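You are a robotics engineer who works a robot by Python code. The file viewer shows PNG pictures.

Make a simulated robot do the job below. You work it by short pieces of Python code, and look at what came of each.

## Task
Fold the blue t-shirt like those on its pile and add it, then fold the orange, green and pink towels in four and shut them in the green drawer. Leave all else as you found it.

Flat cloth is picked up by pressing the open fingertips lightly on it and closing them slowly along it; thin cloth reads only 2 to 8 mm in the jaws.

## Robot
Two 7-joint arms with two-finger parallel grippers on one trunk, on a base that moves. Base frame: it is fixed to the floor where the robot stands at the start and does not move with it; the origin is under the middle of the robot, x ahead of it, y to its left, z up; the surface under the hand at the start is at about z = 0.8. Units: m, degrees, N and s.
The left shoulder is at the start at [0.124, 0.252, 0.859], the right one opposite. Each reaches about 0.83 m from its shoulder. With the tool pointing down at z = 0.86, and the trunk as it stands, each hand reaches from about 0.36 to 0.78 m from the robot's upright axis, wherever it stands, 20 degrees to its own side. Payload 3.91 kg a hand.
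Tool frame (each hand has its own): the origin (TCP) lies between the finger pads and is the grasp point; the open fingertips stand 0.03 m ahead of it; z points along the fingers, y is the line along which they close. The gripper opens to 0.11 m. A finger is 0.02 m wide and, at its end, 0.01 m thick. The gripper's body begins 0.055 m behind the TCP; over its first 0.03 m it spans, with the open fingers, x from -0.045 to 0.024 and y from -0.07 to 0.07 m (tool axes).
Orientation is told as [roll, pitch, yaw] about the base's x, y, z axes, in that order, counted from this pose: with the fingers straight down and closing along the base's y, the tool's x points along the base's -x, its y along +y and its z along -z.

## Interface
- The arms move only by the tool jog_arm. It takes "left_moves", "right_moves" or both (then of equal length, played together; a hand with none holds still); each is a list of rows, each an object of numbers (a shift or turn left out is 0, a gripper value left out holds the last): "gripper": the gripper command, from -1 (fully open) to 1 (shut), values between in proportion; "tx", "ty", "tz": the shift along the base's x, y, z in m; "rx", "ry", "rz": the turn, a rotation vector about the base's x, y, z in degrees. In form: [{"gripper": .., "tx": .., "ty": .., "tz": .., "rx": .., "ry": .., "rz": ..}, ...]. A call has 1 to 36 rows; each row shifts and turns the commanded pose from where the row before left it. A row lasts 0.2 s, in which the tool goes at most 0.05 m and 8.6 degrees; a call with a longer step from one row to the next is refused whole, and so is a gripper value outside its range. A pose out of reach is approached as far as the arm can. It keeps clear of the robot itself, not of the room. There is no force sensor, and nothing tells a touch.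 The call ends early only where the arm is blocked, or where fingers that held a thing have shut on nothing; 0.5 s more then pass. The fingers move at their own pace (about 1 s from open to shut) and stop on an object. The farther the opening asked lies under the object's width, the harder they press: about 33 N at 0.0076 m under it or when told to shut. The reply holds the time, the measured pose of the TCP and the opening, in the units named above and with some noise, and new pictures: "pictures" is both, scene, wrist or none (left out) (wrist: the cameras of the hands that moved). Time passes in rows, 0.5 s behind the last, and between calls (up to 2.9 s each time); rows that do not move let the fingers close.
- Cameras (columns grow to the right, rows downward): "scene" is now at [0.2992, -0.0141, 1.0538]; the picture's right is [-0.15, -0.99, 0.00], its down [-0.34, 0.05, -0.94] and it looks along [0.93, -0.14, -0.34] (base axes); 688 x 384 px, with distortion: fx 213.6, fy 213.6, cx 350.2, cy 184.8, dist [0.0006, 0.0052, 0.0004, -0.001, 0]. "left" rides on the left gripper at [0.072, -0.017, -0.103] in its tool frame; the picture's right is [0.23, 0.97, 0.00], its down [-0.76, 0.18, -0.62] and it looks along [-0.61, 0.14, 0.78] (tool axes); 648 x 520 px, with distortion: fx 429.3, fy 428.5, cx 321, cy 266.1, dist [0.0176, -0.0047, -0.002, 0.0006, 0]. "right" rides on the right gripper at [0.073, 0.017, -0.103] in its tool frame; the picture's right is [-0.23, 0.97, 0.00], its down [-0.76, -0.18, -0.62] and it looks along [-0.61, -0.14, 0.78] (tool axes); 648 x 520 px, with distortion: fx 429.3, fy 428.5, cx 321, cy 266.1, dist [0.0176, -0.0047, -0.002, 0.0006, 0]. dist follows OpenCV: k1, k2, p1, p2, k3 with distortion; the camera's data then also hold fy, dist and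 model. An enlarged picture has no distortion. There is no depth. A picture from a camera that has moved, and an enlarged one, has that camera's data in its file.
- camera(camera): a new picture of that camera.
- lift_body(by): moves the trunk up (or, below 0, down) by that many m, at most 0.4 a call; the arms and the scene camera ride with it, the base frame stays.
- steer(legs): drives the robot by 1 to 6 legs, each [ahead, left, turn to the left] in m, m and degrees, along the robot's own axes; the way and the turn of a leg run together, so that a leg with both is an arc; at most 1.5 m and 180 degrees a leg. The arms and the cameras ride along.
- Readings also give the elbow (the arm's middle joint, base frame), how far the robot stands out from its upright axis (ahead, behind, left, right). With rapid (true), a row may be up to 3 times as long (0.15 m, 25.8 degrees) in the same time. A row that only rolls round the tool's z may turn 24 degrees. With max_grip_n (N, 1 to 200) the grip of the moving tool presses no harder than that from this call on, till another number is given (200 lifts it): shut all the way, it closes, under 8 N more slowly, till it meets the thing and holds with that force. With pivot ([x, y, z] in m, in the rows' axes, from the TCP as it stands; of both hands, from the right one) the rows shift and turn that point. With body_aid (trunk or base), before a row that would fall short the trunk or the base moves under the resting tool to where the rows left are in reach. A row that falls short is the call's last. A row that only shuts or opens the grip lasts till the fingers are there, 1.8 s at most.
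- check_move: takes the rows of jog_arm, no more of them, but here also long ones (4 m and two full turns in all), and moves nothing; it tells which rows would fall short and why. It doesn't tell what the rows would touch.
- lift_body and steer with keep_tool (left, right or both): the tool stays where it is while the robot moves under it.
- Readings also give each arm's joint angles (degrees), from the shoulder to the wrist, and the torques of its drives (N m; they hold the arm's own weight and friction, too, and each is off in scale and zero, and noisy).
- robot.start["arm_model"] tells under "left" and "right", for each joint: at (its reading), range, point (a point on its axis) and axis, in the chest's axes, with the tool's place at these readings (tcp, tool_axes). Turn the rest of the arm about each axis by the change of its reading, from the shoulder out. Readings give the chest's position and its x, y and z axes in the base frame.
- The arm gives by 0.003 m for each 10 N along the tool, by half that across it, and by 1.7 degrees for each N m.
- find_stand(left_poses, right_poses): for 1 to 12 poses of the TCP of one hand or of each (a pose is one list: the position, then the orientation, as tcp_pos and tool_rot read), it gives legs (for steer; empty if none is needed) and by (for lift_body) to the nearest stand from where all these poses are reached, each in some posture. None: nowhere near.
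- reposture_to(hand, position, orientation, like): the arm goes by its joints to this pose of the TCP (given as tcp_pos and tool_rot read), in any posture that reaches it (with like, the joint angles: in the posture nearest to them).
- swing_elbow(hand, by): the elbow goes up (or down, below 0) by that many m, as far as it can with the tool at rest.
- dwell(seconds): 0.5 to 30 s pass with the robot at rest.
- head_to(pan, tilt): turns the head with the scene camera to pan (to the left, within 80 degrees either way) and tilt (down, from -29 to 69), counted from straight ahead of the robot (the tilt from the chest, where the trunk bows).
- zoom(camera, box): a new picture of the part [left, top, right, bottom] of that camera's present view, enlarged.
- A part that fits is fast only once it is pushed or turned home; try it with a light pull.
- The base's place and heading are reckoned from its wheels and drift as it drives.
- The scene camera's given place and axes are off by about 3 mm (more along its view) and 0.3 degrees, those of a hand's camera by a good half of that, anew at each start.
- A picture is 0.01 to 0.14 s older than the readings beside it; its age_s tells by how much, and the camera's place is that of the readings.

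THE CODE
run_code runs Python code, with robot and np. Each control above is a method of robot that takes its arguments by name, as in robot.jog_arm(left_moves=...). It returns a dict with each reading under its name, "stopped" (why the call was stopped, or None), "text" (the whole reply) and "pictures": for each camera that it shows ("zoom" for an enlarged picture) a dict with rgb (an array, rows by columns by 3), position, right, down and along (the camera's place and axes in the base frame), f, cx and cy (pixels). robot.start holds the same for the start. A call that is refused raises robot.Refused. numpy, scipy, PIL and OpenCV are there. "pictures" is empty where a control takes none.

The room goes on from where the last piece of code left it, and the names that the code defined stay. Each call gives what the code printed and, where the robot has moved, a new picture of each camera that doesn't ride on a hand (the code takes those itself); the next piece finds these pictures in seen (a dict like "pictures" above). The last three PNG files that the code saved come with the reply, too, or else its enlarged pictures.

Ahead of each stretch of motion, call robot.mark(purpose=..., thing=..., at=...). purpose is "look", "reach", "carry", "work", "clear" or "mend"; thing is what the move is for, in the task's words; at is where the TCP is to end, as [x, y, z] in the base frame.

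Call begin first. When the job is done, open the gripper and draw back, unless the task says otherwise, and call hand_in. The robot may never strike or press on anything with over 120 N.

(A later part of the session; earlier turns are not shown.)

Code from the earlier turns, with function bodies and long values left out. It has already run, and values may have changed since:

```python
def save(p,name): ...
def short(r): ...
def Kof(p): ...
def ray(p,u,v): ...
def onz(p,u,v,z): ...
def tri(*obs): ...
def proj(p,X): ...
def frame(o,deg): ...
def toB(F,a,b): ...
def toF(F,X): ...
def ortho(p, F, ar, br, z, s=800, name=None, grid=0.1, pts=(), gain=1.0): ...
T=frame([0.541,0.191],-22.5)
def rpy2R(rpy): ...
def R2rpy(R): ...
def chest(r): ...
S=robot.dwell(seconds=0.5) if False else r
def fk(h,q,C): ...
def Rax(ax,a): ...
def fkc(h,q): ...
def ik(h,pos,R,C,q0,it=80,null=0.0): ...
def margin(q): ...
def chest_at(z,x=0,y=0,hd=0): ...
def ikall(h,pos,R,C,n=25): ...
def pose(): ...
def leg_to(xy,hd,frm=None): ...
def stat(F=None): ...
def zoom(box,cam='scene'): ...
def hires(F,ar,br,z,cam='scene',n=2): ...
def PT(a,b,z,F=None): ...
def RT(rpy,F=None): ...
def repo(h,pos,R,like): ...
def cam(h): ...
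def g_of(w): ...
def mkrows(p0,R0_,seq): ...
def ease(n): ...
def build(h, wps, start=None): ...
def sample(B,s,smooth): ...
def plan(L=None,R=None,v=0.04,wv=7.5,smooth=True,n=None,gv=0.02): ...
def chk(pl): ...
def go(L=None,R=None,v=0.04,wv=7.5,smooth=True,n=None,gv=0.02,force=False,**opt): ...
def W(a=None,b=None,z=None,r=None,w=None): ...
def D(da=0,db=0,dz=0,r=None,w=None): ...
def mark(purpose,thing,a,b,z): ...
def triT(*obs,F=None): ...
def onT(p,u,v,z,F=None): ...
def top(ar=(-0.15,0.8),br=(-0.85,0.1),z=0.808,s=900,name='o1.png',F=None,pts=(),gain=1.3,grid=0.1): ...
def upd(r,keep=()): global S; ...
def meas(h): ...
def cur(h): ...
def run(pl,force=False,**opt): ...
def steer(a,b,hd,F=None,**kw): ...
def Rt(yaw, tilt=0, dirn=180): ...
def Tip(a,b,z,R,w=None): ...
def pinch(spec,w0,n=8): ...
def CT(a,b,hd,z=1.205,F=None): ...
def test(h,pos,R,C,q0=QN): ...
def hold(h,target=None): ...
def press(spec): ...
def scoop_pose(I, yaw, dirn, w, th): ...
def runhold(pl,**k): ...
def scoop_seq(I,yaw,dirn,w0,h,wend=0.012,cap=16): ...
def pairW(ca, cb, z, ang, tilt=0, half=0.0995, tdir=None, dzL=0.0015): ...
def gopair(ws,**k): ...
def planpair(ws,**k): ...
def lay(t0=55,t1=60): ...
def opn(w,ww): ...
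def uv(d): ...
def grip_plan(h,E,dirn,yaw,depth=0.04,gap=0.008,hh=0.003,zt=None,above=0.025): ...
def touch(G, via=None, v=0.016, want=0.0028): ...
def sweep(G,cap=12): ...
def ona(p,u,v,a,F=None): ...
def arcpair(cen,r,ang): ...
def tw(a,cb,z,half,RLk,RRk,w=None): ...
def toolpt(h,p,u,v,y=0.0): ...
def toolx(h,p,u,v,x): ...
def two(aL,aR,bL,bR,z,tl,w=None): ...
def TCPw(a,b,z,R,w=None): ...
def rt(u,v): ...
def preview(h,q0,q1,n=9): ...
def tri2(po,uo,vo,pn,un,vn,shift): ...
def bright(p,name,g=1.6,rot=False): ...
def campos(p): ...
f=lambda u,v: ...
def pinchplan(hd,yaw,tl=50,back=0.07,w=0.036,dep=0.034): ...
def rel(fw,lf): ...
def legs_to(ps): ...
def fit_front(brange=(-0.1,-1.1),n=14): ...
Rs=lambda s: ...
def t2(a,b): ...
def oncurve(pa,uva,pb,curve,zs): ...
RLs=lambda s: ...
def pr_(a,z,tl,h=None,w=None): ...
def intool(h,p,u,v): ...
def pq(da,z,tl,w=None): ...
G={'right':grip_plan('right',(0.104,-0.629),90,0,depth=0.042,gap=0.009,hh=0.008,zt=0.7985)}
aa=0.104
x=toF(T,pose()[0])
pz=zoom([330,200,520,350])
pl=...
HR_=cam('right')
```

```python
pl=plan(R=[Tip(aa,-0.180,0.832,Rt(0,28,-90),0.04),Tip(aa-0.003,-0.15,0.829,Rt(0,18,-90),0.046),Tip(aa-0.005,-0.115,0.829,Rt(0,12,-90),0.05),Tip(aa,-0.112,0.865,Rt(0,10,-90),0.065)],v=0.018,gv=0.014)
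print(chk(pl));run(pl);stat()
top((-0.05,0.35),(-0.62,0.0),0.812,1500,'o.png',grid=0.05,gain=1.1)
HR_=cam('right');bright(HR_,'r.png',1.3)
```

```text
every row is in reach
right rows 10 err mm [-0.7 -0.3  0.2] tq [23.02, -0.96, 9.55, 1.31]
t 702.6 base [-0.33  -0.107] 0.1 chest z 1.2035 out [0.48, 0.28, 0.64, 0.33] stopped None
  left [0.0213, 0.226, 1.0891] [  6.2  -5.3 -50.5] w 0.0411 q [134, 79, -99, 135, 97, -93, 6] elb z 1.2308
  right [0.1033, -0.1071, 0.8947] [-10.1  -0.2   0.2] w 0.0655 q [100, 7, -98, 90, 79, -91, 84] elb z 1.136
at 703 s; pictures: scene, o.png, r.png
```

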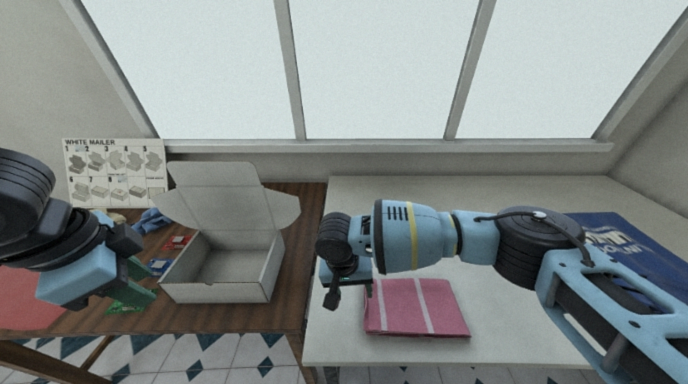

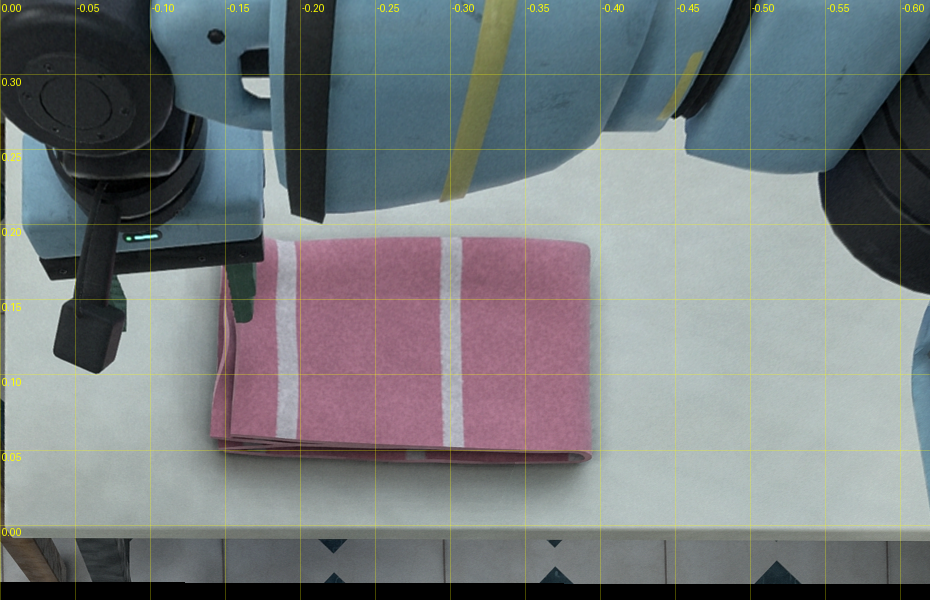

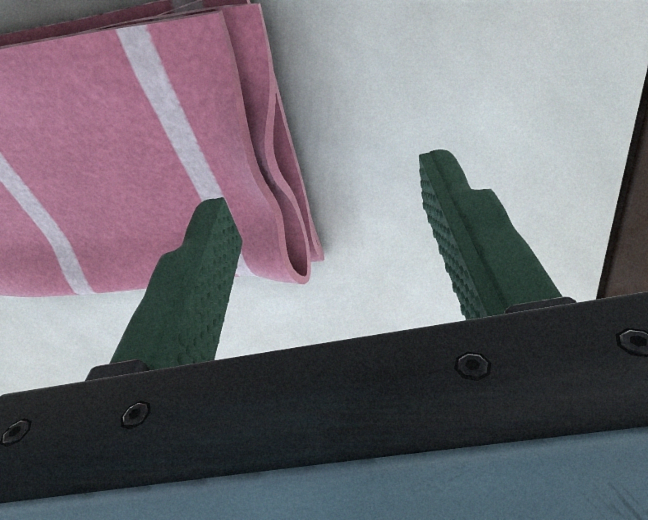

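```python
print([onT(HR_,u,v,z) for u,v,z in ((261,5,0.81),(222,12,0.816),(324,260,0.803),(310,280,0.815),(291,140,0.804))])
G={'right':grip_plan('right',(0.113,-0.136),-90,0,depth=0.066,gap=0.01,hh=0.015,zt=0.7985)};g=G['right']
mark('reach','pink towel',*g['on']['p'])
go(R=[g['pre']],v=0.025)
print(touch(G));stat()
HR_=cam('right');bright(HR_,'r.png',1.3)
pz=zoom([335,270,485,350]);bright(pz,'z.png',1.2)
```

```text
[array([ 0.05 , -0.134]), array([ 0.049, -0.147]), array([ 0.182, -0.14 ]), array([ 0.187, -0.147]), array([ 0.107, -0.139])]
right rows 4 err mm [ 0.6 -0.  -0.2] tq [22.83, -1.21, 9.31, 2.37]
right rows 2 err mm [-0.2 -0.4  3. ] tq [18.79, -0.68, 6.97, 1.57]
{'right': np.float64(0.003)}
t 704.6 base [-0.331 -0.107] -0.0 chest z 1.2035 out [0.49, 0.28, 0.64, 0.37] stopped None
  left [0.0208, 0.2258, 1.0895] [  6.2  -5.4 -50.5] w 0.0411 q [134, 79, -98, 135, 97, -93, 6] elb z 1.2308
  right [0.1128, -0.1597, 0.8364] [-10.   -0.2   0.1] w 0.0742 q [96, 14, -102, 90, 74, -85, 80] elb z 1.1113
at 705 s; pictures: scene, r.png, z.png
```

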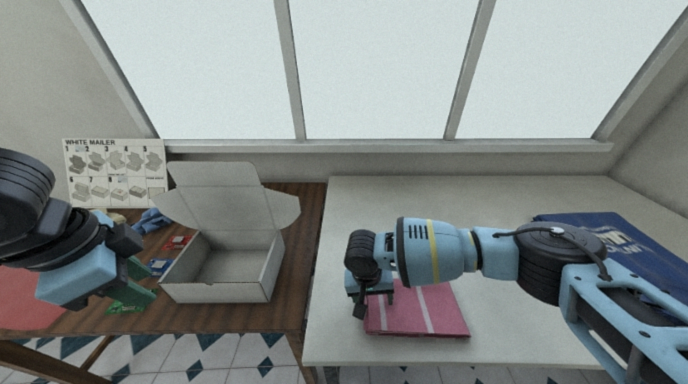

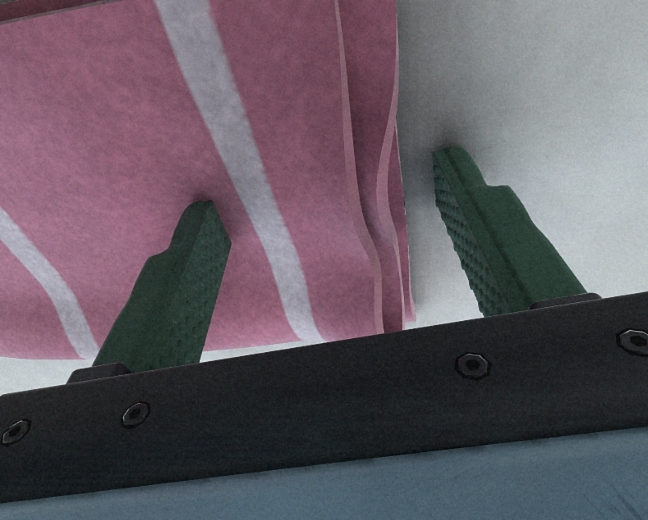

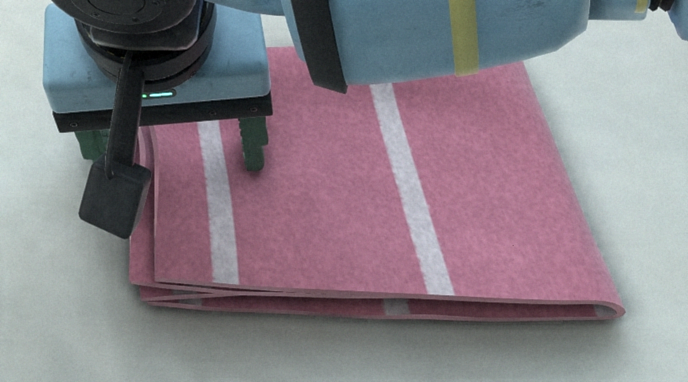

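```python
seq=scoop_seq(g['I'],g['yaw'],g['dirn'],g['w0'],g['hh'],wend=0.005+g['hh'],cap=25)
runhold(plan(R=seq[:2],gv=0.006,smooth=False));stat()
HR_=cam('right');bright(HR_,'r.png',1.4)
pz=zoom([335,270,485,350]);bright(pz,'z.png',1.2)
```

```text
right rows 6 err mm [-0.4  3.3  2.7] tq [20.28, -0.09, 5.6, 0.82]
t 706.2 base [-0.331 -0.107] 0.1 chest z 1.2034 out [0.49, 0.28, 0.64, 0.37] stopped None
  left [0.0211, 0.2264, 1.0891] [  6.2  -5.4 -50.5] w 0.0411 q [134, 79, -98, 135, 97, -93, 6] elb z 1.2308
  right [0.1126, -0.1677, 0.836] [-14.1  -0.2   0.1] w 0.0471 q [96, 13, -103, 90, 74, -88, 81] elb z 1.112
at 706 s; pictures: scene, r.png, z.png
```

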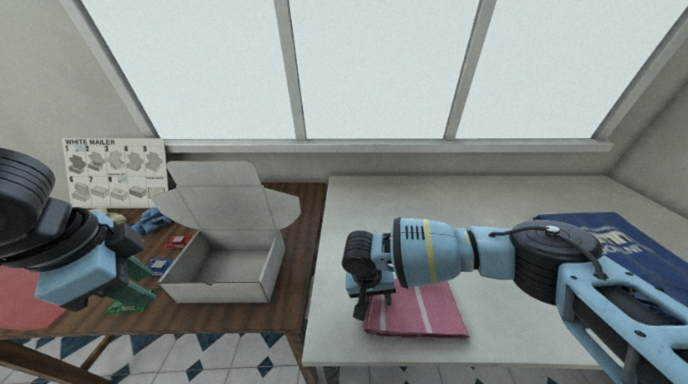

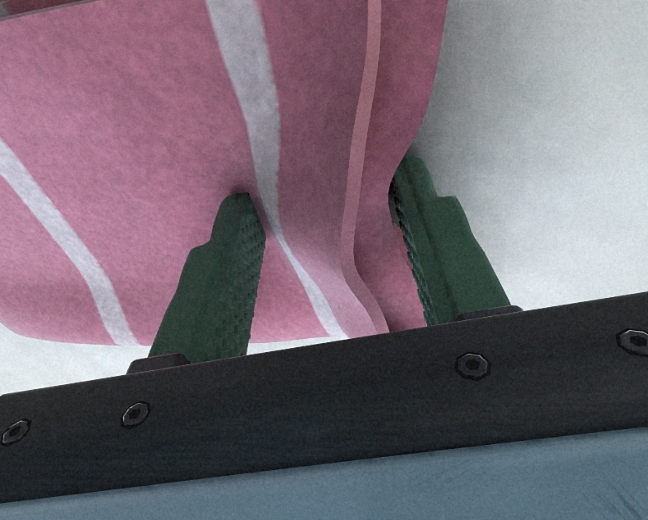

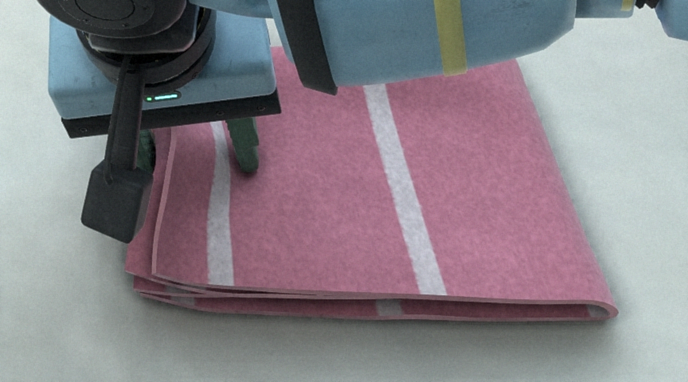

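```python
sq=[scoop_pose(g['I'],0,-90,0.036,18),scoop_pose(g['I'],0,-90,0.027,22)];l=dict(sq[-1]);l['w']=0.0
runhold(plan(R=sq+[l],gv=0.007,smooth=False));stat()
HR_=cam('right');bright(HR_,'r.png',1.4)
pz=zoom([335,270,485,350]);bright(pz,'z.png',1.2)
```

```text
right rows 8 err mm [0.5 1.3 3.4] tq [18.55, -0.63, 6.14, 1.42]
t 709.2 base [-0.33  -0.107] 0.1 chest z 1.2034 out [0.49, 0.28, 0.64, 0.35] stopped None
  left [0.021, 0.2261, 1.0891] [  6.2  -5.3 -50.5] w 0.0411 q [134, 79, -98, 135, 97, -93, 6] elb z 1.2308
  right [0.1135, -0.177, 0.8367] [-21.5  -0.1  -0.1] w 0.014 q [97, 10, -106, 87, 74, -93, 81] elb z 1.114
at 709 s; pictures: scene, r.png, z.png
```

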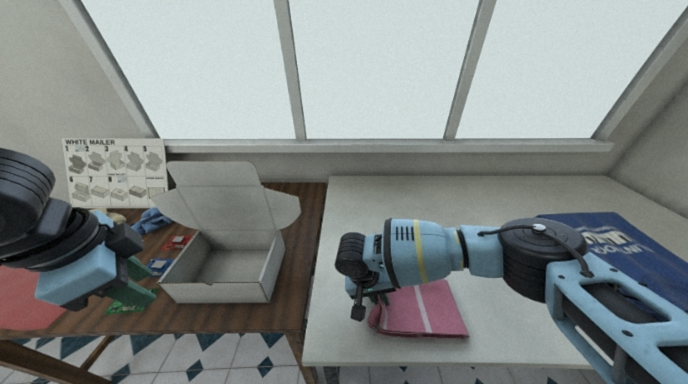

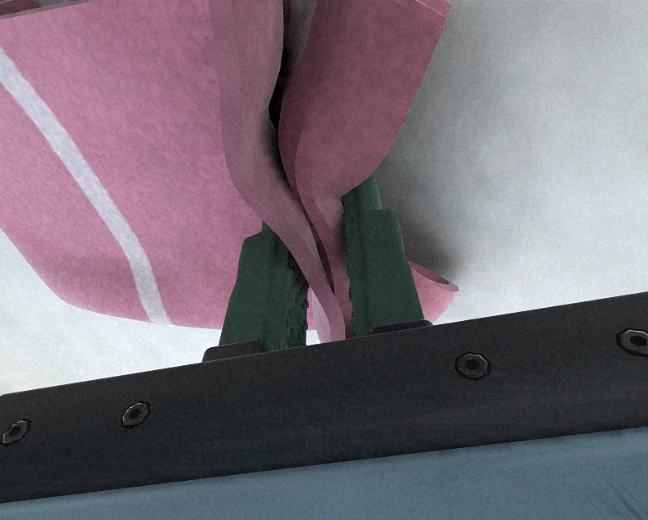

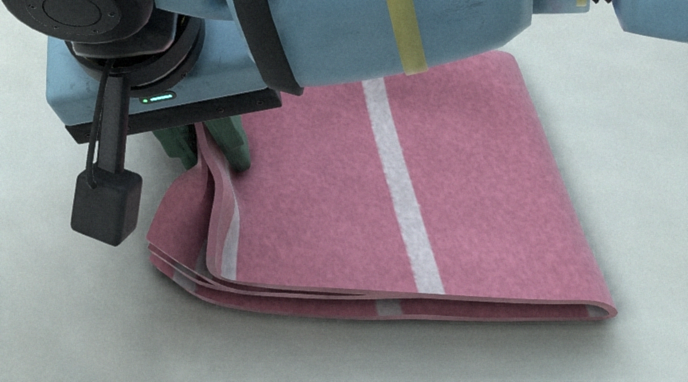

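```python
mark('carry','pink towel',-0.12,-1.0,0.75)
go(R=[Tip(0.113,-0.198,0.84,Rt(0,20,-90)),Tip(0.113,-0.225,0.89,Rt(0,17,-90))],v=0.02);stat()
HR_=cam('right');bright(HR_,'r.png',1.4)
pz=zoom([345,250,485,350]);bright(pz,'z.png',1.3)
HL_=cam('left');bright(HL_,'l.png',1.2)
```

```text
right rows 6 err mm [-0.1  0.2  0.6] tq [23.31, -0.75, 9.88, 1.05]
t 710.9 base [-0.331 -0.107] 0.1 chest z 1.2039 out [0.49, 0.28, 0.64, 0.41] stopped None
  left [0.0213, 0.2261, 1.0892] [  6.1  -5.3 -50.5] w 0.0411 q [134, 79, -99, 135, 97, -93, 6] elb z 1.2308
  right [0.1129, -0.216, 0.9193] [-17.1   0.    0.1] w 0.0131 q [104, 21, -100, 100, 80, -96, 80] elb z 1.1611
at 711 s; pictures: scene, r.png, z.png, l.png
```

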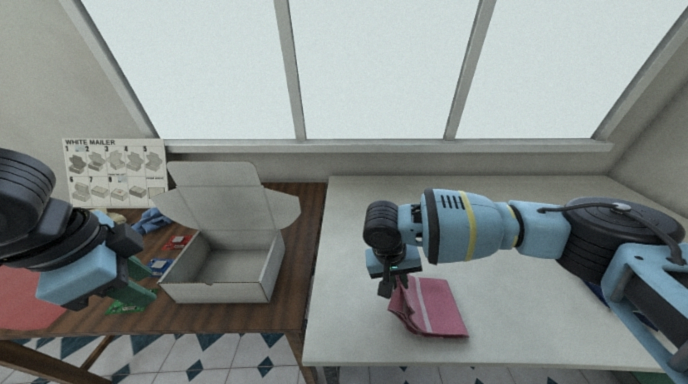

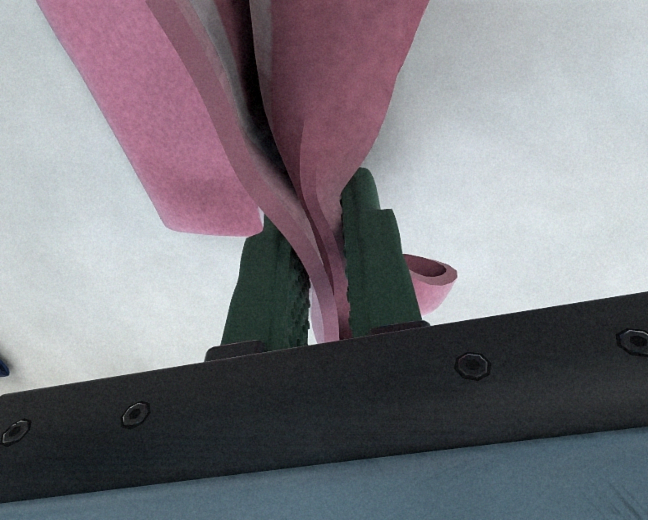

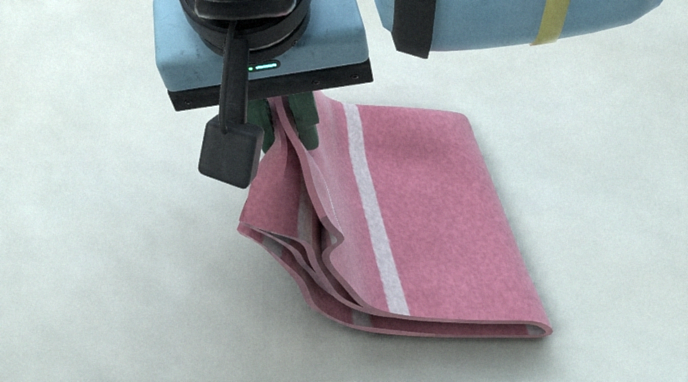

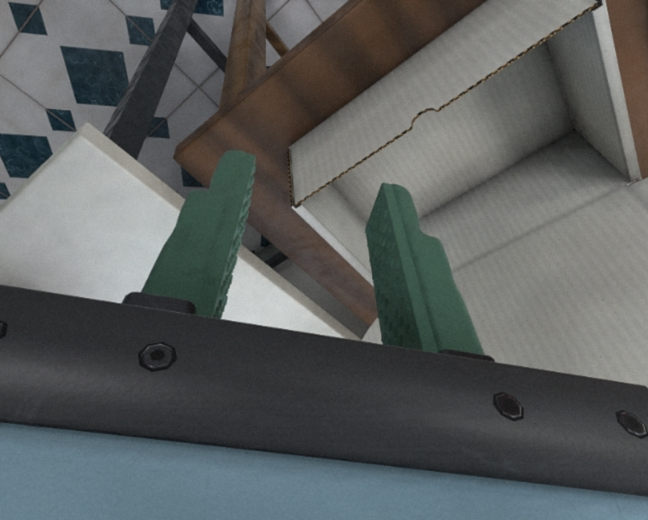

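```python
go(R=[Tip(0.113,-0.285,0.965,Rt(0,15,-90)),Tip(0.108,-0.335,1.035,Rt(5,14,-85)),Tip(0.085,-0.345,1.105,Rt(24,14,-66))],v=0.026)
pz=zoom([390,150,560,330]);bright(pz,'z1.png',1.3)
stat()
assert S['right_grip_width']>0.011
r=steer(-0.35,-0.578,-25);stat()
r=upd(robot.head_to(pan=0,tilt=48))
pz=zoom([380,110,600,330]);bright(pz,'z.png',1.4)
HR_=cam('right');bright(HR_,'r.png',1.4)
```

```text
right rows 11 err mm [ 0.4 -0.8 -0.9] tq [18.68, -2.14, 9.27, -2.17]
t 713.9 base [-0.33  -0.107] 0.1 chest z 1.2033 out [0.46, 0.28, 0.64, 0.54] stopped None
  left [0.0216, 0.2261, 1.089] [  6.1  -5.3 -50.5] w 0.0411 q [134, 79, -98, 135, 97, -93, 6] elb z 1.2308
  right [0.0824, -0.3391, 1.1332] [-13.4   0.1  23.3] w 0.0129 q [132, 47, -94, 119, 100, -104, 48] elb z 1.2892
t 719.1 base [-0.356 -0.593] -25.7 chest z 1.2034 out [0.46, 0.28, 0.64, 0.54] stopped None
  left [0.106, -0.4424, 1.089] [  6.1  -5.4 -76.2] w 0.0411 q [134, 79, -98, 135, 97, -93, 6] elb z 1.2311
  right [-0.0842, -0.9776, 1.1337] [-13.6   0.2  -1.5] w 0.0127 q [132, 47, -94, 119, 100, -104, 47] elb z 1.2889
at 721 s; pictures: scene, z1.png, z.png, r.png
```

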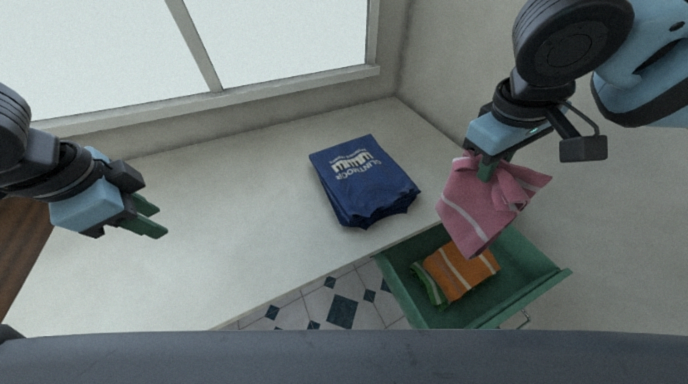

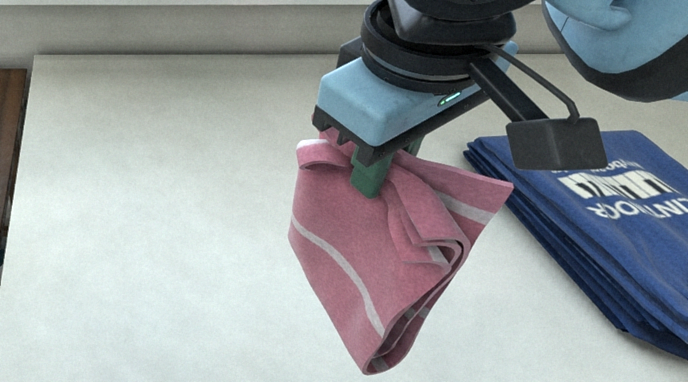

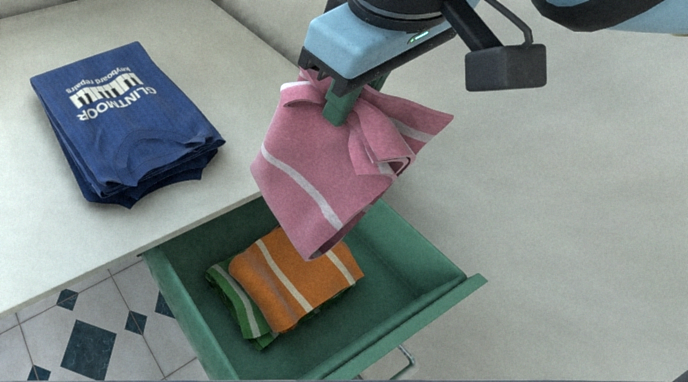

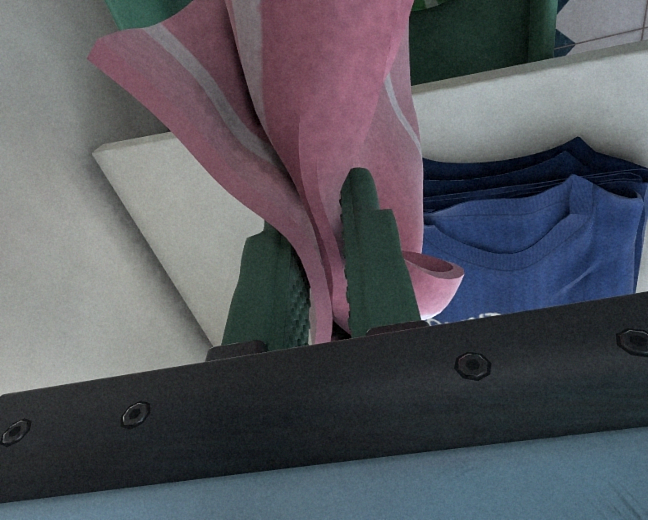

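```python
ps=top((-0.32,0.1),(-1.36,-0.8),0.69,1500,'o.png',grid=0.05,gain=1.6)
pzP=zoom([425,135,565,275]);bright(pzP,'z.png',1.4)
p=cam('scene')
print('left wall top',onT(p,381,268,0.763),onT(p,425,328,0.763),'front right',onT(p,571,273,0.775))
```

```text
left wall top [-0.044 -0.84 ] [-0.212 -0.86 ] front right [-0.283 -1.298]
at 721 s; pictures: o.png, z.png
```

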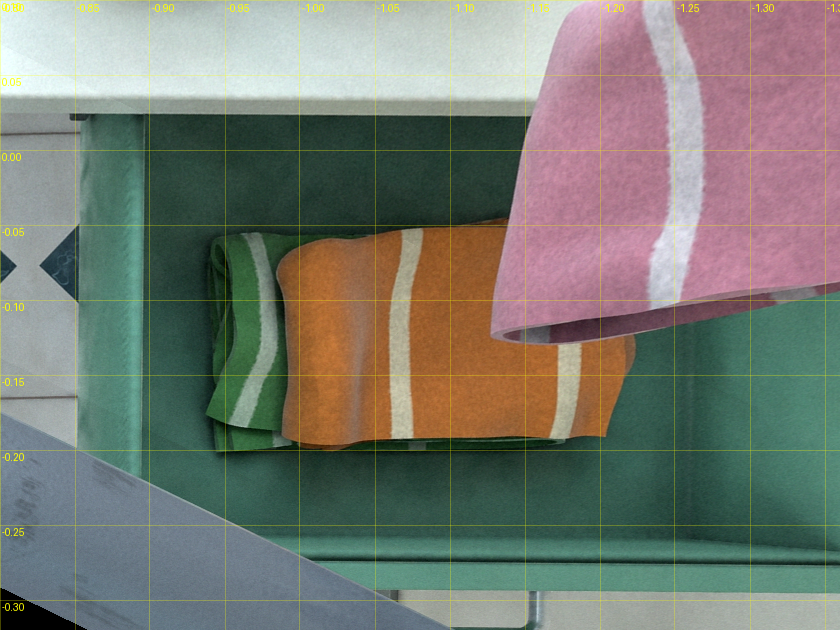

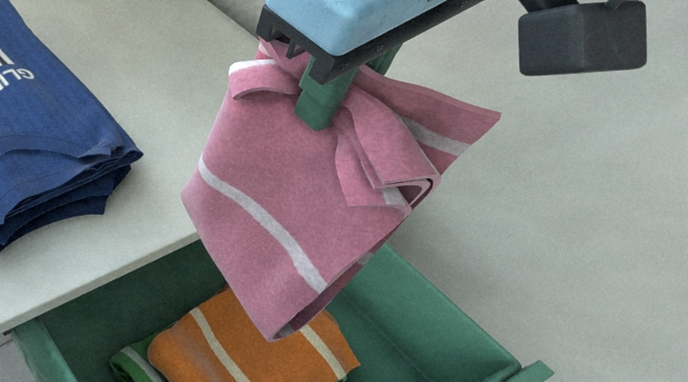

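```python
print([onT(pzP,272,340,z) for z in (0.91,0.93)],[onT(pzP,183,200,z) for z in (0.92,0.94)])
pl=plan(R=[Tip(-0.118,-1.07,1.04,Rt(0,14,-90)),Tip(-0.129,-1.155,0.96,Rt(0,15,-90)),Tip(-0.13,-1.18,0.905,Rt(0,16,-90))],v=0.026)
run(pl);stat()
pzQ=zoom([440,180,580,300]);bright(pzQ,'z.png',1.5)
HR_=cam('right');bright(HR_,'r.png',1.5)
```

```text
[array([-0.153, -0.981]), array([-0.155, -0.967])] [array([-0.017, -1.003]), array([-0.025, -0.988])]
right rows 13 err mm [-0.2  0.6 -0.5] tq [16.2, 0.21, 10.55, 0.8]
t 723.6 base [-0.356 -0.593] -25.7 chest z 1.2043 out [0.5, 0.28, 0.64, 0.62] stopped None
  left [0.1056, -0.4435, 1.0893] [  6.2  -5.3 -76.2] w 0.0411 q [134, 79, -99, 135, 97, -93, 6] elb z 1.232
  right [-0.1302, -1.1711, 0.9333] [-15.6   0.    0.1] w 0.0127 q [111, 69, -106, 110, 70, -81, 19] elb z 1.1918
at 724 s; pictures: scene, z.png, r.png
```

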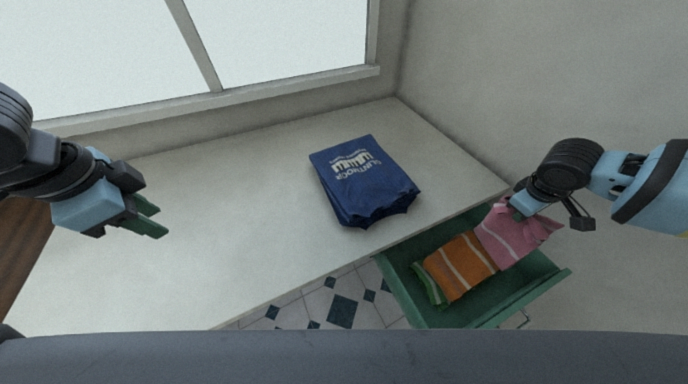

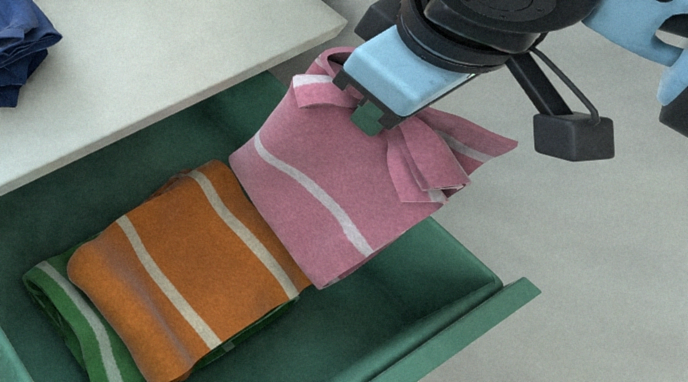

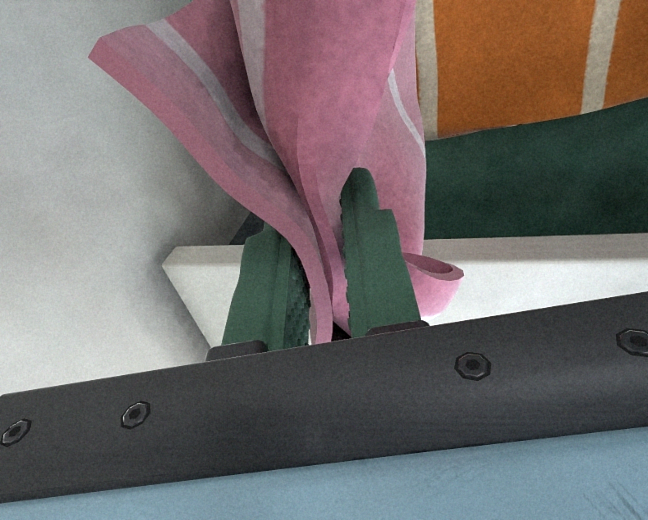

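```python
sh=PT(-0.1302,-1.1792,0.9044)-PT(-0.0844,-0.9847,1.1045)
for a_,b_ in (((272,340),(319,289)),((183,200),(229,159)),((321,288),(368,253)),((349,205),(401,201)),((500,113),(518,142))):
    print(tri2(pzP,*a_,pzQ,*b_,sh))
print([onT(pzQ,319,289,z) for z in (0.71,0.73)],[onT(pzQ,229,159,z) for z in (0.72,0.74)])
```

```text
(array([-0.2  , -1.158,  0.74 ]), np.float64(0.0063))
(array([-0.062, -1.198,  0.727]), np.float64(0.0095))
(array([-0.198, -1.17 ,  0.806]), np.float64(0.0043))
(array([-0.184, -1.147,  0.898]), np.float64(0.0018))
(array([-0.193, -1.204,  0.957]), np.float64(0.0011))
[array([-0.198, -1.185]), array([-0.198, -1.169])] [array([-0.059, -1.209]), array([-0.063, -1.192])]
at 724 s; pictures: none, as the robot has not moved
```

```python
aa=-0.126
pl=plan(R=[Tip(aa,-1.172,0.882,Rt(8,17,-82)),Tip(aa,-1.15,0.870,Rt(7,19,-83)),Tip(aa,-1.112,0.857,Rt(4,23,-86)),Tip(aa,-1.068,0.828,Rt(1,29,-89)),Tip(aa,-1.035,0.79,Rt(0,34,-90)),Tip(aa,-1.018,0.757,Rt(0,37,-90))],v=0.016)
print(chk(pl));run(pl);stat()
pz=zoom([395,205,535,325]);bright(pz,'z.png',1.5)
HR_=cam('right');bright(HR_,'r.png',1.5)
ortho(HR_,T,(-0.25,0.05),(-1.3,-0.9),0.715,s=2000,name='o.png',grid=0.05,gain=1.4)
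```

```text
every row is in reach
right rows 17 err mm [-0.2 -0.1  0.7] tq [17.31, 1.02, 6.78, 3.17]
t 728.6 base [-0.356 -0.593] -25.7 chest z 1.203 out [0.42, 0.28, 0.64, 0.5] stopped None
  left [0.1057, -0.4434, 1.0893] [  6.2  -5.3 -76.2] w 0.0411 q [134, 79, -98, 135, 97, -93, 6] elb z 1.231
  right [-0.1262, -1.0, 0.7817] [-37.3  -0.2  -0.2] w 0.0125 q [91, 36, -118, 114, 41, -97, 67] elb z 1.0891
at 729 s; pictures: scene, z.png, r.png, o.png
```

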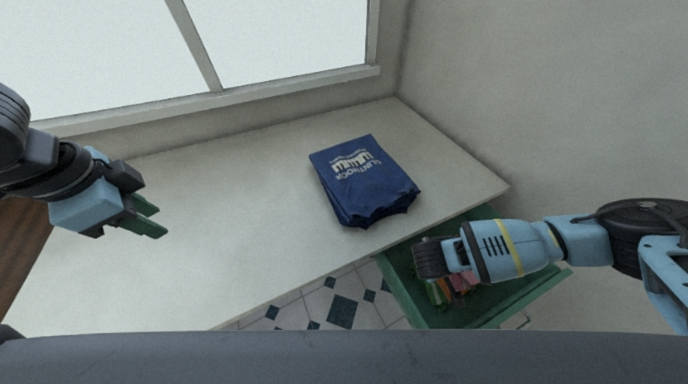

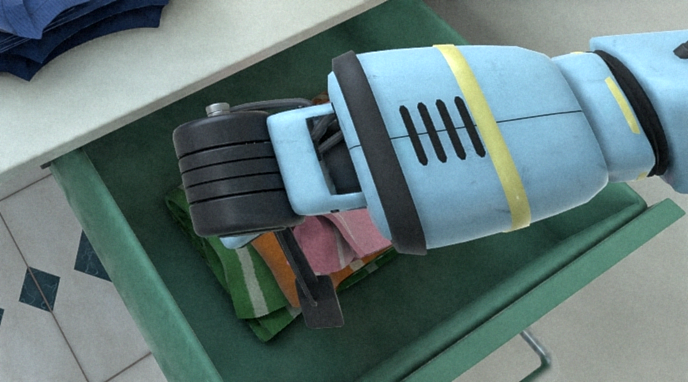

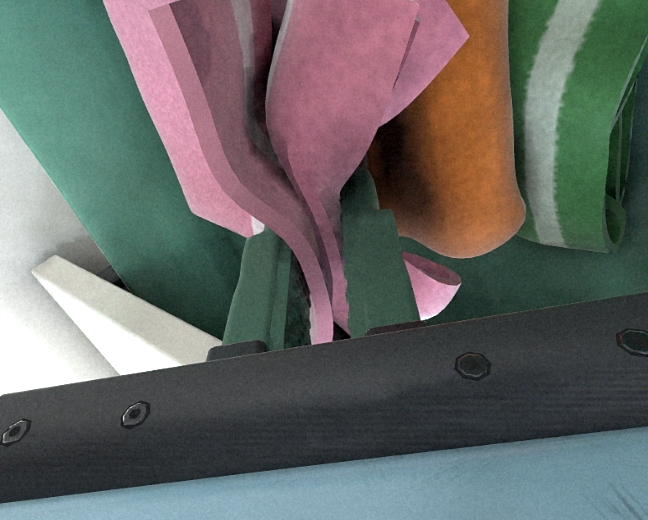

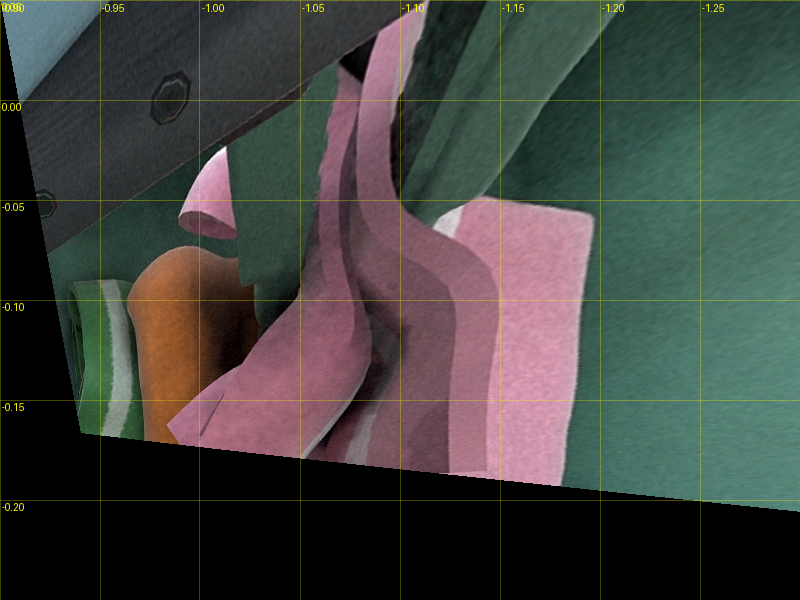

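```python
go(R=[Tip(aa,-1.012,0.742,Rt(0,37,-90))],v=0.01)
mark('clear','pink towel',-0.25,-1.06,0.88)
pl=plan(R=[Tip(aa,-1.0,0.742,Rt(0,33,-90),0.036),Tip(aa-0.003,-0.972,0.743,Rt(0,22,-90),0.045),Tip(aa-0.005,-0.937,0.741,Rt(0,12,-90),0.05),Tip(aa-0.008,-0.934,0.785,Rt(0,10,-90),0.055)],v=0.016,gv=0.012)
print(chk(pl));run(pl);stat()
HR_=cam('right');bright(HR_,'r.png',1.5)
pz=zoom([395,205,535,325]);bright(pz,'z.png',1.5)
```

```text
right rows 2 err mm [-0.2 -0.  -0.4] tq [18.49, 0.9, 6.94, 3.34]
every row is in reach
right rows 11 err mm [ 0.5 -0.1  0.2] tq [16.32, 0.54, 7.55, 3.29]
t 732.8 base [-0.356 -0.593] -25.7 chest z 1.2027 out [0.4, 0.28, 0.64, 0.54] stopped None
  left [0.1057, -0.4433, 1.0892] [  6.1  -5.3 -76.2] w 0.0411 q [134, 79, -98, 135, 97, -93, 6] elb z 1.23
  right [-0.1335, -0.9289, 0.8147] [-10.2   0.2  -0.1] w 0.0553 q [92, 44, -108, 124, 56, -82, 61] elb z 1.1048
at 733 s; pictures: scene, r.png, z.png
```

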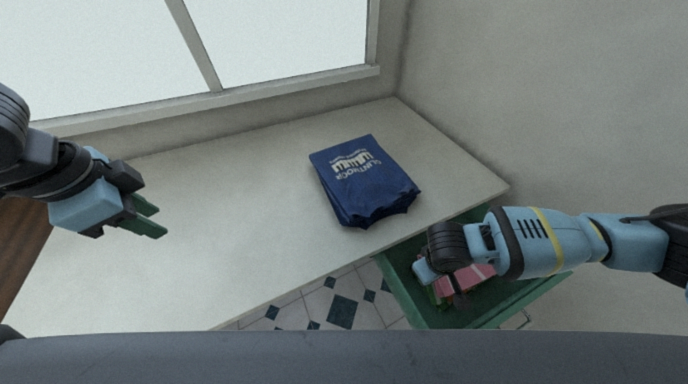

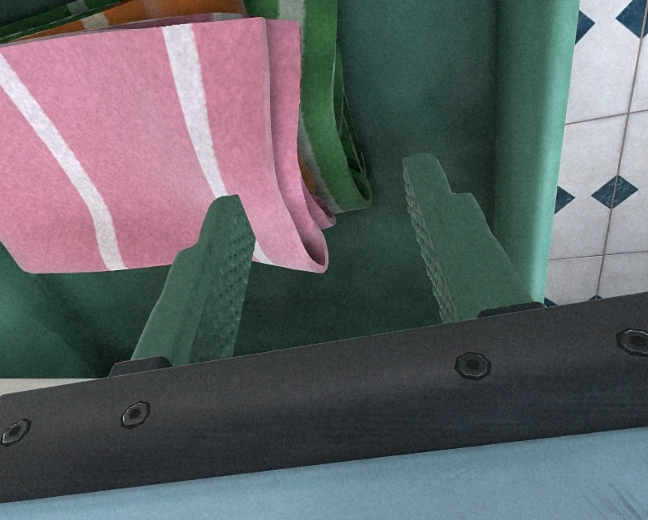

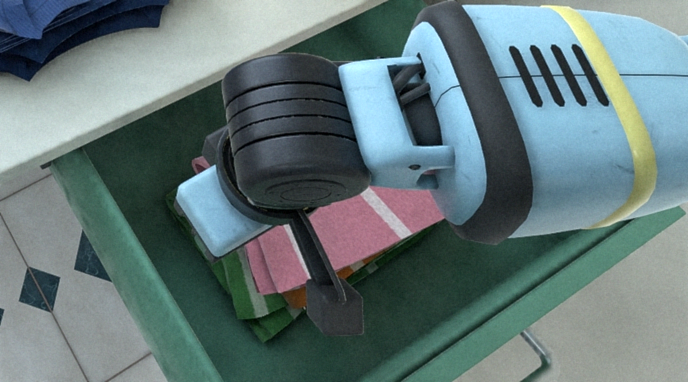

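```python
HRprev=HR_
mark('reach','green drawer',-0.29,-1.07,0.87)
pl=plan(R=[Tip(-0.17,-0.975,0.83,Rt(0,8,-45),0.06),W(-0.275,-1.07,0.87,Rt(0,15,0),0.07)],v=0.035)
print(chk(pl));run(pl);stat()
p2=cam('right');bright(p2,'r.png',1.5,True)
ps_=zoom([395,215,520,322]);bright(ps_,'z.png',1.6)
ps=top((-0.26,0.04),(-1.3,-0.9),0.72,2000,'o.png',grid=0.05,gain=1.6)
```

```text
every row is in reach
right rows 8 err mm [-0.1  0.2  0.3] tq [3.87, 2.33, 6.77, 3.0]
t 734.9 base [-0.356 -0.593] -25.7 chest z 1.2031 out [0.4, 0.28, 0.64, 0.65] stopped None
  left [0.1057, -0.4433, 1.0892] [  6.1  -5.3 -76.2] w 0.0411 q [134, 79, -98, 135, 97, -93, 6] elb z 1.2309
  right [-0.2751, -1.0698, 0.8703] [  0.1 -15.3   0.1] w 0.0702 q [92, 99, -107, 137, 59, -50, 21] elb z 1.196
at 735 s; pictures: scene, r.png, z.png, o.png
```

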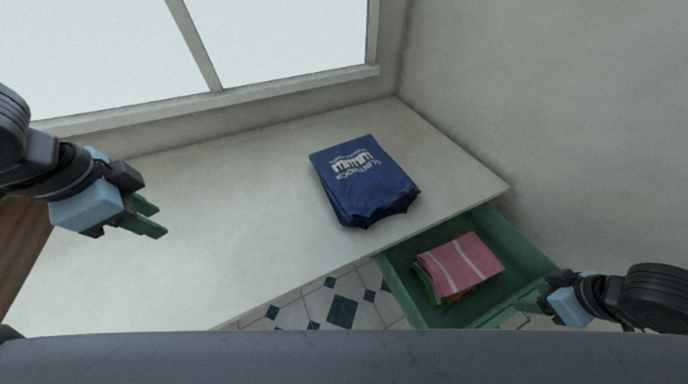

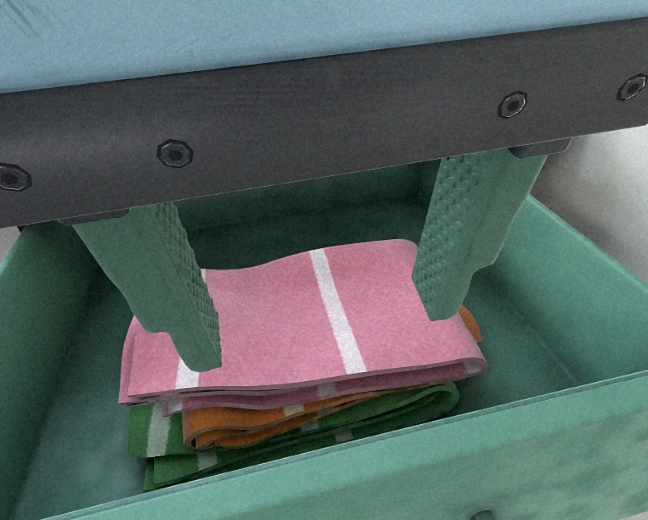

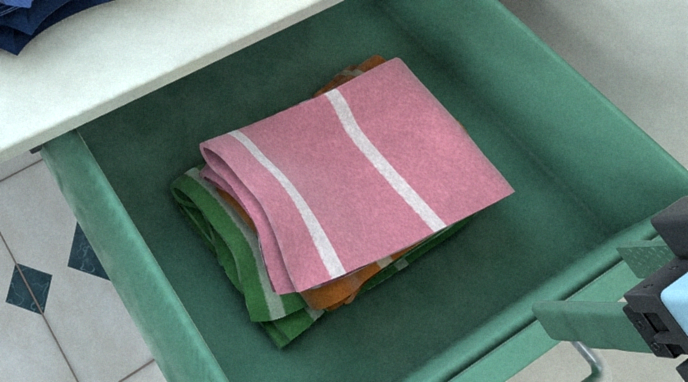

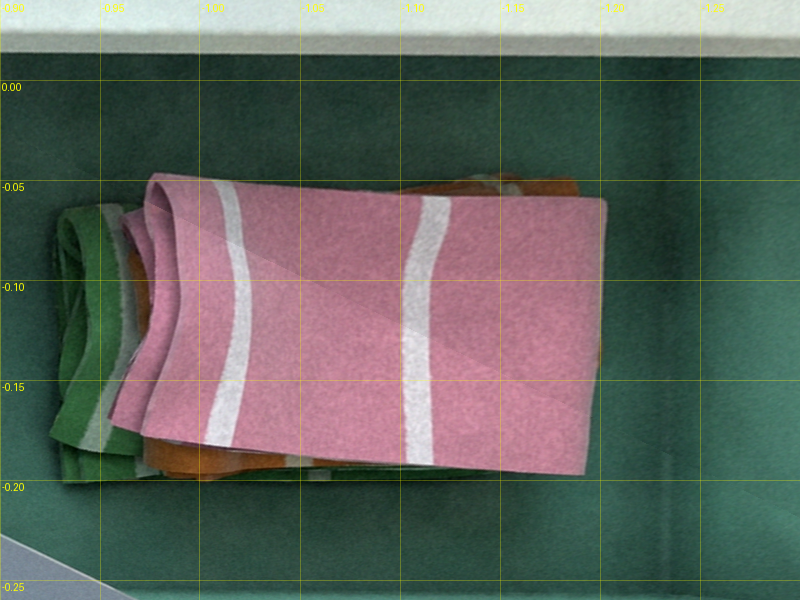

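```python
pz1=zoom([400,20,560,200],'right');bright(pz1,'z1.png',1.6,True)
ps3=zoom([405,245,470,312]);bright(ps3,'z2.png',1.9)
# hand+hand triangulation (HRprev, p2)
print('top near corner',triT((HRprev,264,18),(p2,*f(130,392))))
print('stripe near',triT((HRprev,178,26),(p2,*f(187,387))))
print('mid stripe far',triT((HRprev,117,269),(p2,*f(317,250))))
print('fold far corner',triT((HRprev,27,270),(p2,*f(412,241))))
print('scene+hand: stripe near',triT((ps_,338,277),(HRprev,178,26)),triT((ps_,338,277),(p2,*f(187,387))))
print('scene+hand: far loop',triT((ps_,203,146),(HRprev,322,270)),'mid stripe far',triT((ps_,332,91),(HRprev,117,269)),triT((ps_,332,91),(p2,*f(317,250))))
print('stripe far',triT((ps_,234,132),(HRprev,262,262)))
```

```text
top near corner ([-0.1829, -0.9562, 0.7306], [0.0004, 0.0004])
stripe near ([-0.188, -0.9916, 0.7309], [0.0006, 0.0006])
mid stripe far ([-0.0664, -1.0984, 0.729], [0.0009, 0.0009])
fold far corner ([-0.0609, -1.1902, 0.7154], [0.0005, 0.0005])
scene+hand: stripe near ([-0.1798, -1.0384, 0.6526], [0.004, 0.004]) ([-0.187, -0.9951, 0.7348], [0.005, 0.005])
scene+hand: far loop ([-0.0546, -0.9665, 0.7336], [0.0048, 0.0048]) mid stripe far ([-0.0565, -1.1187, 0.7158], [0.0039, 0.0039]) ([-0.0654, -1.1029, 0.7328], [0.0067, 0.0067])
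stripe far ([-0.0505, -1.0101, 0.7149], [0.0036, 0.0036])
at 735 s; pictures: z1.png, z2.png
```

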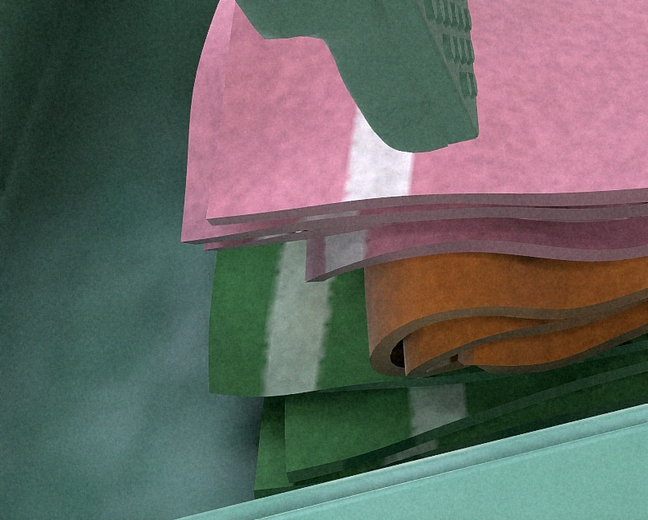

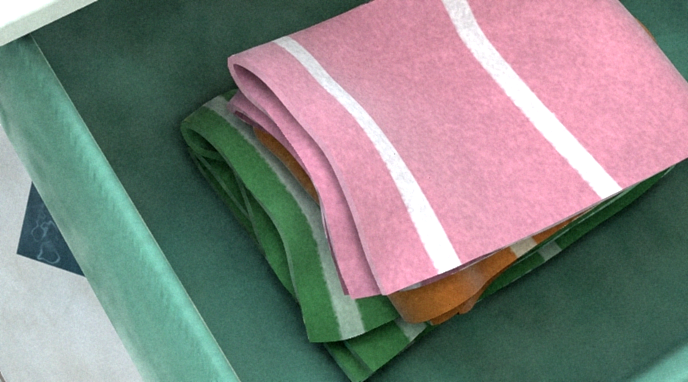

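```python
pzF=zoom([455,255,590,335]);bright(pzF,'z.png',1.7)
pzH=zoom([0,0,330,200],'right');bright(pzH,'z1.png',1.5,True)
# front panel's top edges in the hand camera
for u,v in ((200,484),(400,434),(640,373)): print([onT(p2,*f(u,v),z) for z in (0.765,0.775)])
for u,v in ((200,490),(400,440),(640,378)): print([onT(p2,*f(u,v),z) for z in (0.765,0.775)])
print('table edge',[onT(HRprev,u,v,0.803) for u,v in ((5,380),(100,379))])
```

```text
[array([-0.27 , -1.009]), array([-0.276, -1.011])]
[array([-0.27 , -1.099]), array([-0.276, -1.097])]
[array([-0.269, -1.226]), array([-0.274, -1.216])]
[array([-0.273, -1.009]), array([-0.278, -1.011])]
[array([-0.273, -1.098]), array([-0.278, -1.095])]
[array([-0.271, -1.223]), array([-0.277, -1.214])]
table edge [array([-0.048, -1.14 ]), array([-0.05 , -1.073])]
at 735 s; pictures: z.png, z1.png
```

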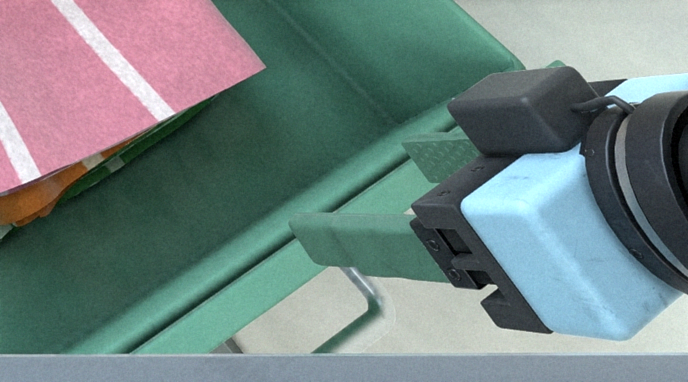

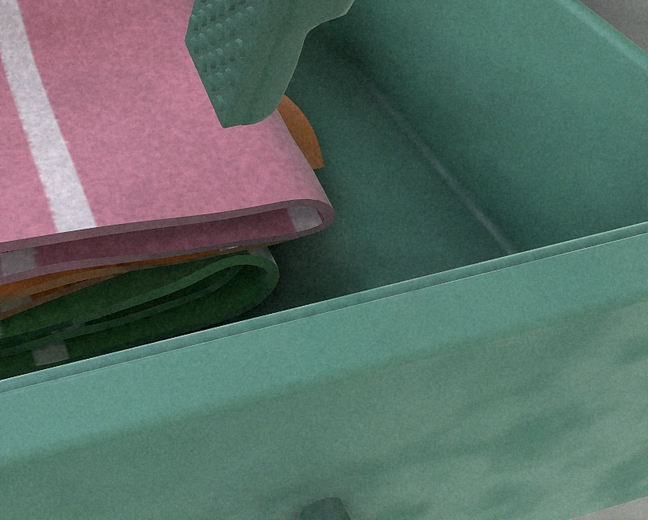

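```python
g2=lambda u,v:(648-u,520-v)
print('outer top edge',[onT(pzH,*g2(u,v),0.77) for u,v in ((5,462),(300,372),(640,268))])
print('handle root',onT(pzH,*g2(325,508),0.697), 'scene',onT(pzF,375,315,0.695),onT(pzF,345,268,0.695))
bb=-1.08
app=[Tip(-0.305,-1.074,0.825,Rt(0,19,0),0.045),Tip(-0.318,bb,0.775,Rt(0,23,0),0.03),Tip(-0.308,bb,0.742,Rt(0,26,0),0.025)]
push=[Tip(-0.26,bb,0.74,Rt(0,29,0)),Tip(-0.15,bb,0.738,Rt(0,40,0)),Tip(-0.04,bb,0.735,Rt(0,50,0)),Tip(0.0,bb,0.735,Rt(0,50,0))]
pl=plan(R=app+push,v=0.03);print(chk(pl))
C=chest(S);q=np.array(S['right_joint angles'])
for i,(P_,Rr,w) in enumerate(pl['right'][1]):
    q,er=ik('right',P_,Rr,C,q);pts=fk('right',q,C)[2]
    if i%2==0: print(q.round(0),round(er,4),np.r_[toF(T,pts[3]),pts[3][2]].round(2))
```

```text
outer top edge [array([-0.288, -1.058]), array([-0.285, -1.125]), array([-0.282, -1.214])]
handle root [-0.287 -1.142] scene [-0.321 -1.145] [-0.298 -1.152]
every row is in reach
[  91.  102. -108.  138.   58.  -47.   19.] 0.0 [-0.61 -1.12  1.2 ]
[  88.  106. -117.  134.   47.  -32.   19.] 0.0 [-0.63 -1.1   1.21]
[  95.   98. -135.  125.   23.  -21.   40.] 0.0003 [-0.6  -1.12  1.18]
[ 103.   88. -142.  122.    7.  -20.   62.] 0.0001 [-0.55 -1.15  1.17]
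[  97.   79. -136.  117.  -11.  -21.   86.] 0.0 [-0.5  -1.16  1.16]
[  91.   72. -128.  112.  -19.  -22.   97.] 0.0 [-0.46 -1.17  1.14]
[  86.   65. -120.  105.  -24.  -22.  105.] 0.0 [-0.42 -1.16  1.12]
[  84.   58. -115.   97.  -26.  -21.  109.] 0.0 [-0.39 -1.15  1.1 ]
at 735 s; pictures: scene
```

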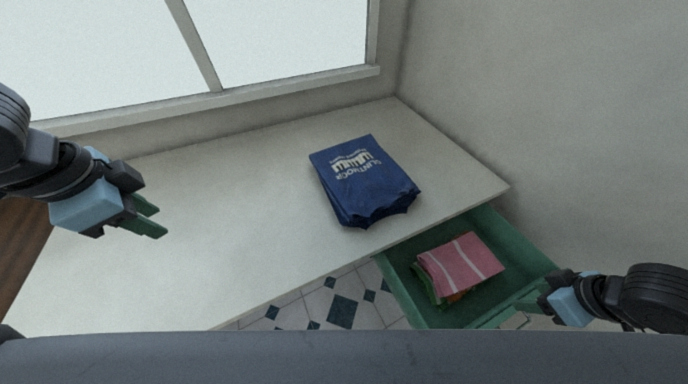

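```python
mark('reach','green drawer',-0.321,bb,0.769)
go(R=app,v=0.03)
mark('work','green drawer',-0.02,bb,0.754)
go(R=[Tip(-0.26,bb,0.74,Rt(0,29,0)),Tip(-0.15,bb,0.738,Rt(0,40,0)),Tip(-0.035,bb,0.735,Rt(0,50,0))],v=0.018)
stat()
pz=zoom([360,180,540,310]);bright(pz,'z.png',1.5)
HR_=cam('right');bright(HR_,'r.png',1.5,True)
```

```text
right rows 6 err mm [-0.4  0.2 -0.5] tq [3.04, 3.29, 5.06, 3.77]
right rows 16 err mm [-5.6 -0.7  0.4] tq [17.53, 0.82, 11.77, 3.14]
t 740.3 base [-0.356 -0.593] -25.7 chest z 1.2029 out [0.52, 0.28, 0.64, 0.61] stopped None
  left [0.1047, -0.4432, 1.0897] [  6.2  -5.4 -76.2] w 0.0411 q [134, 79, -98, 135, 97, -93, 6] elb z 1.2309
  right [-0.0636, -1.0807, 0.7547] [ -0.2 -49.9   0.3] w 0.0241 q [73, 63, -102, 100, -21, -19, 96] elb z 1.0839
at 741 s; pictures: scene, z.png, r.png
```

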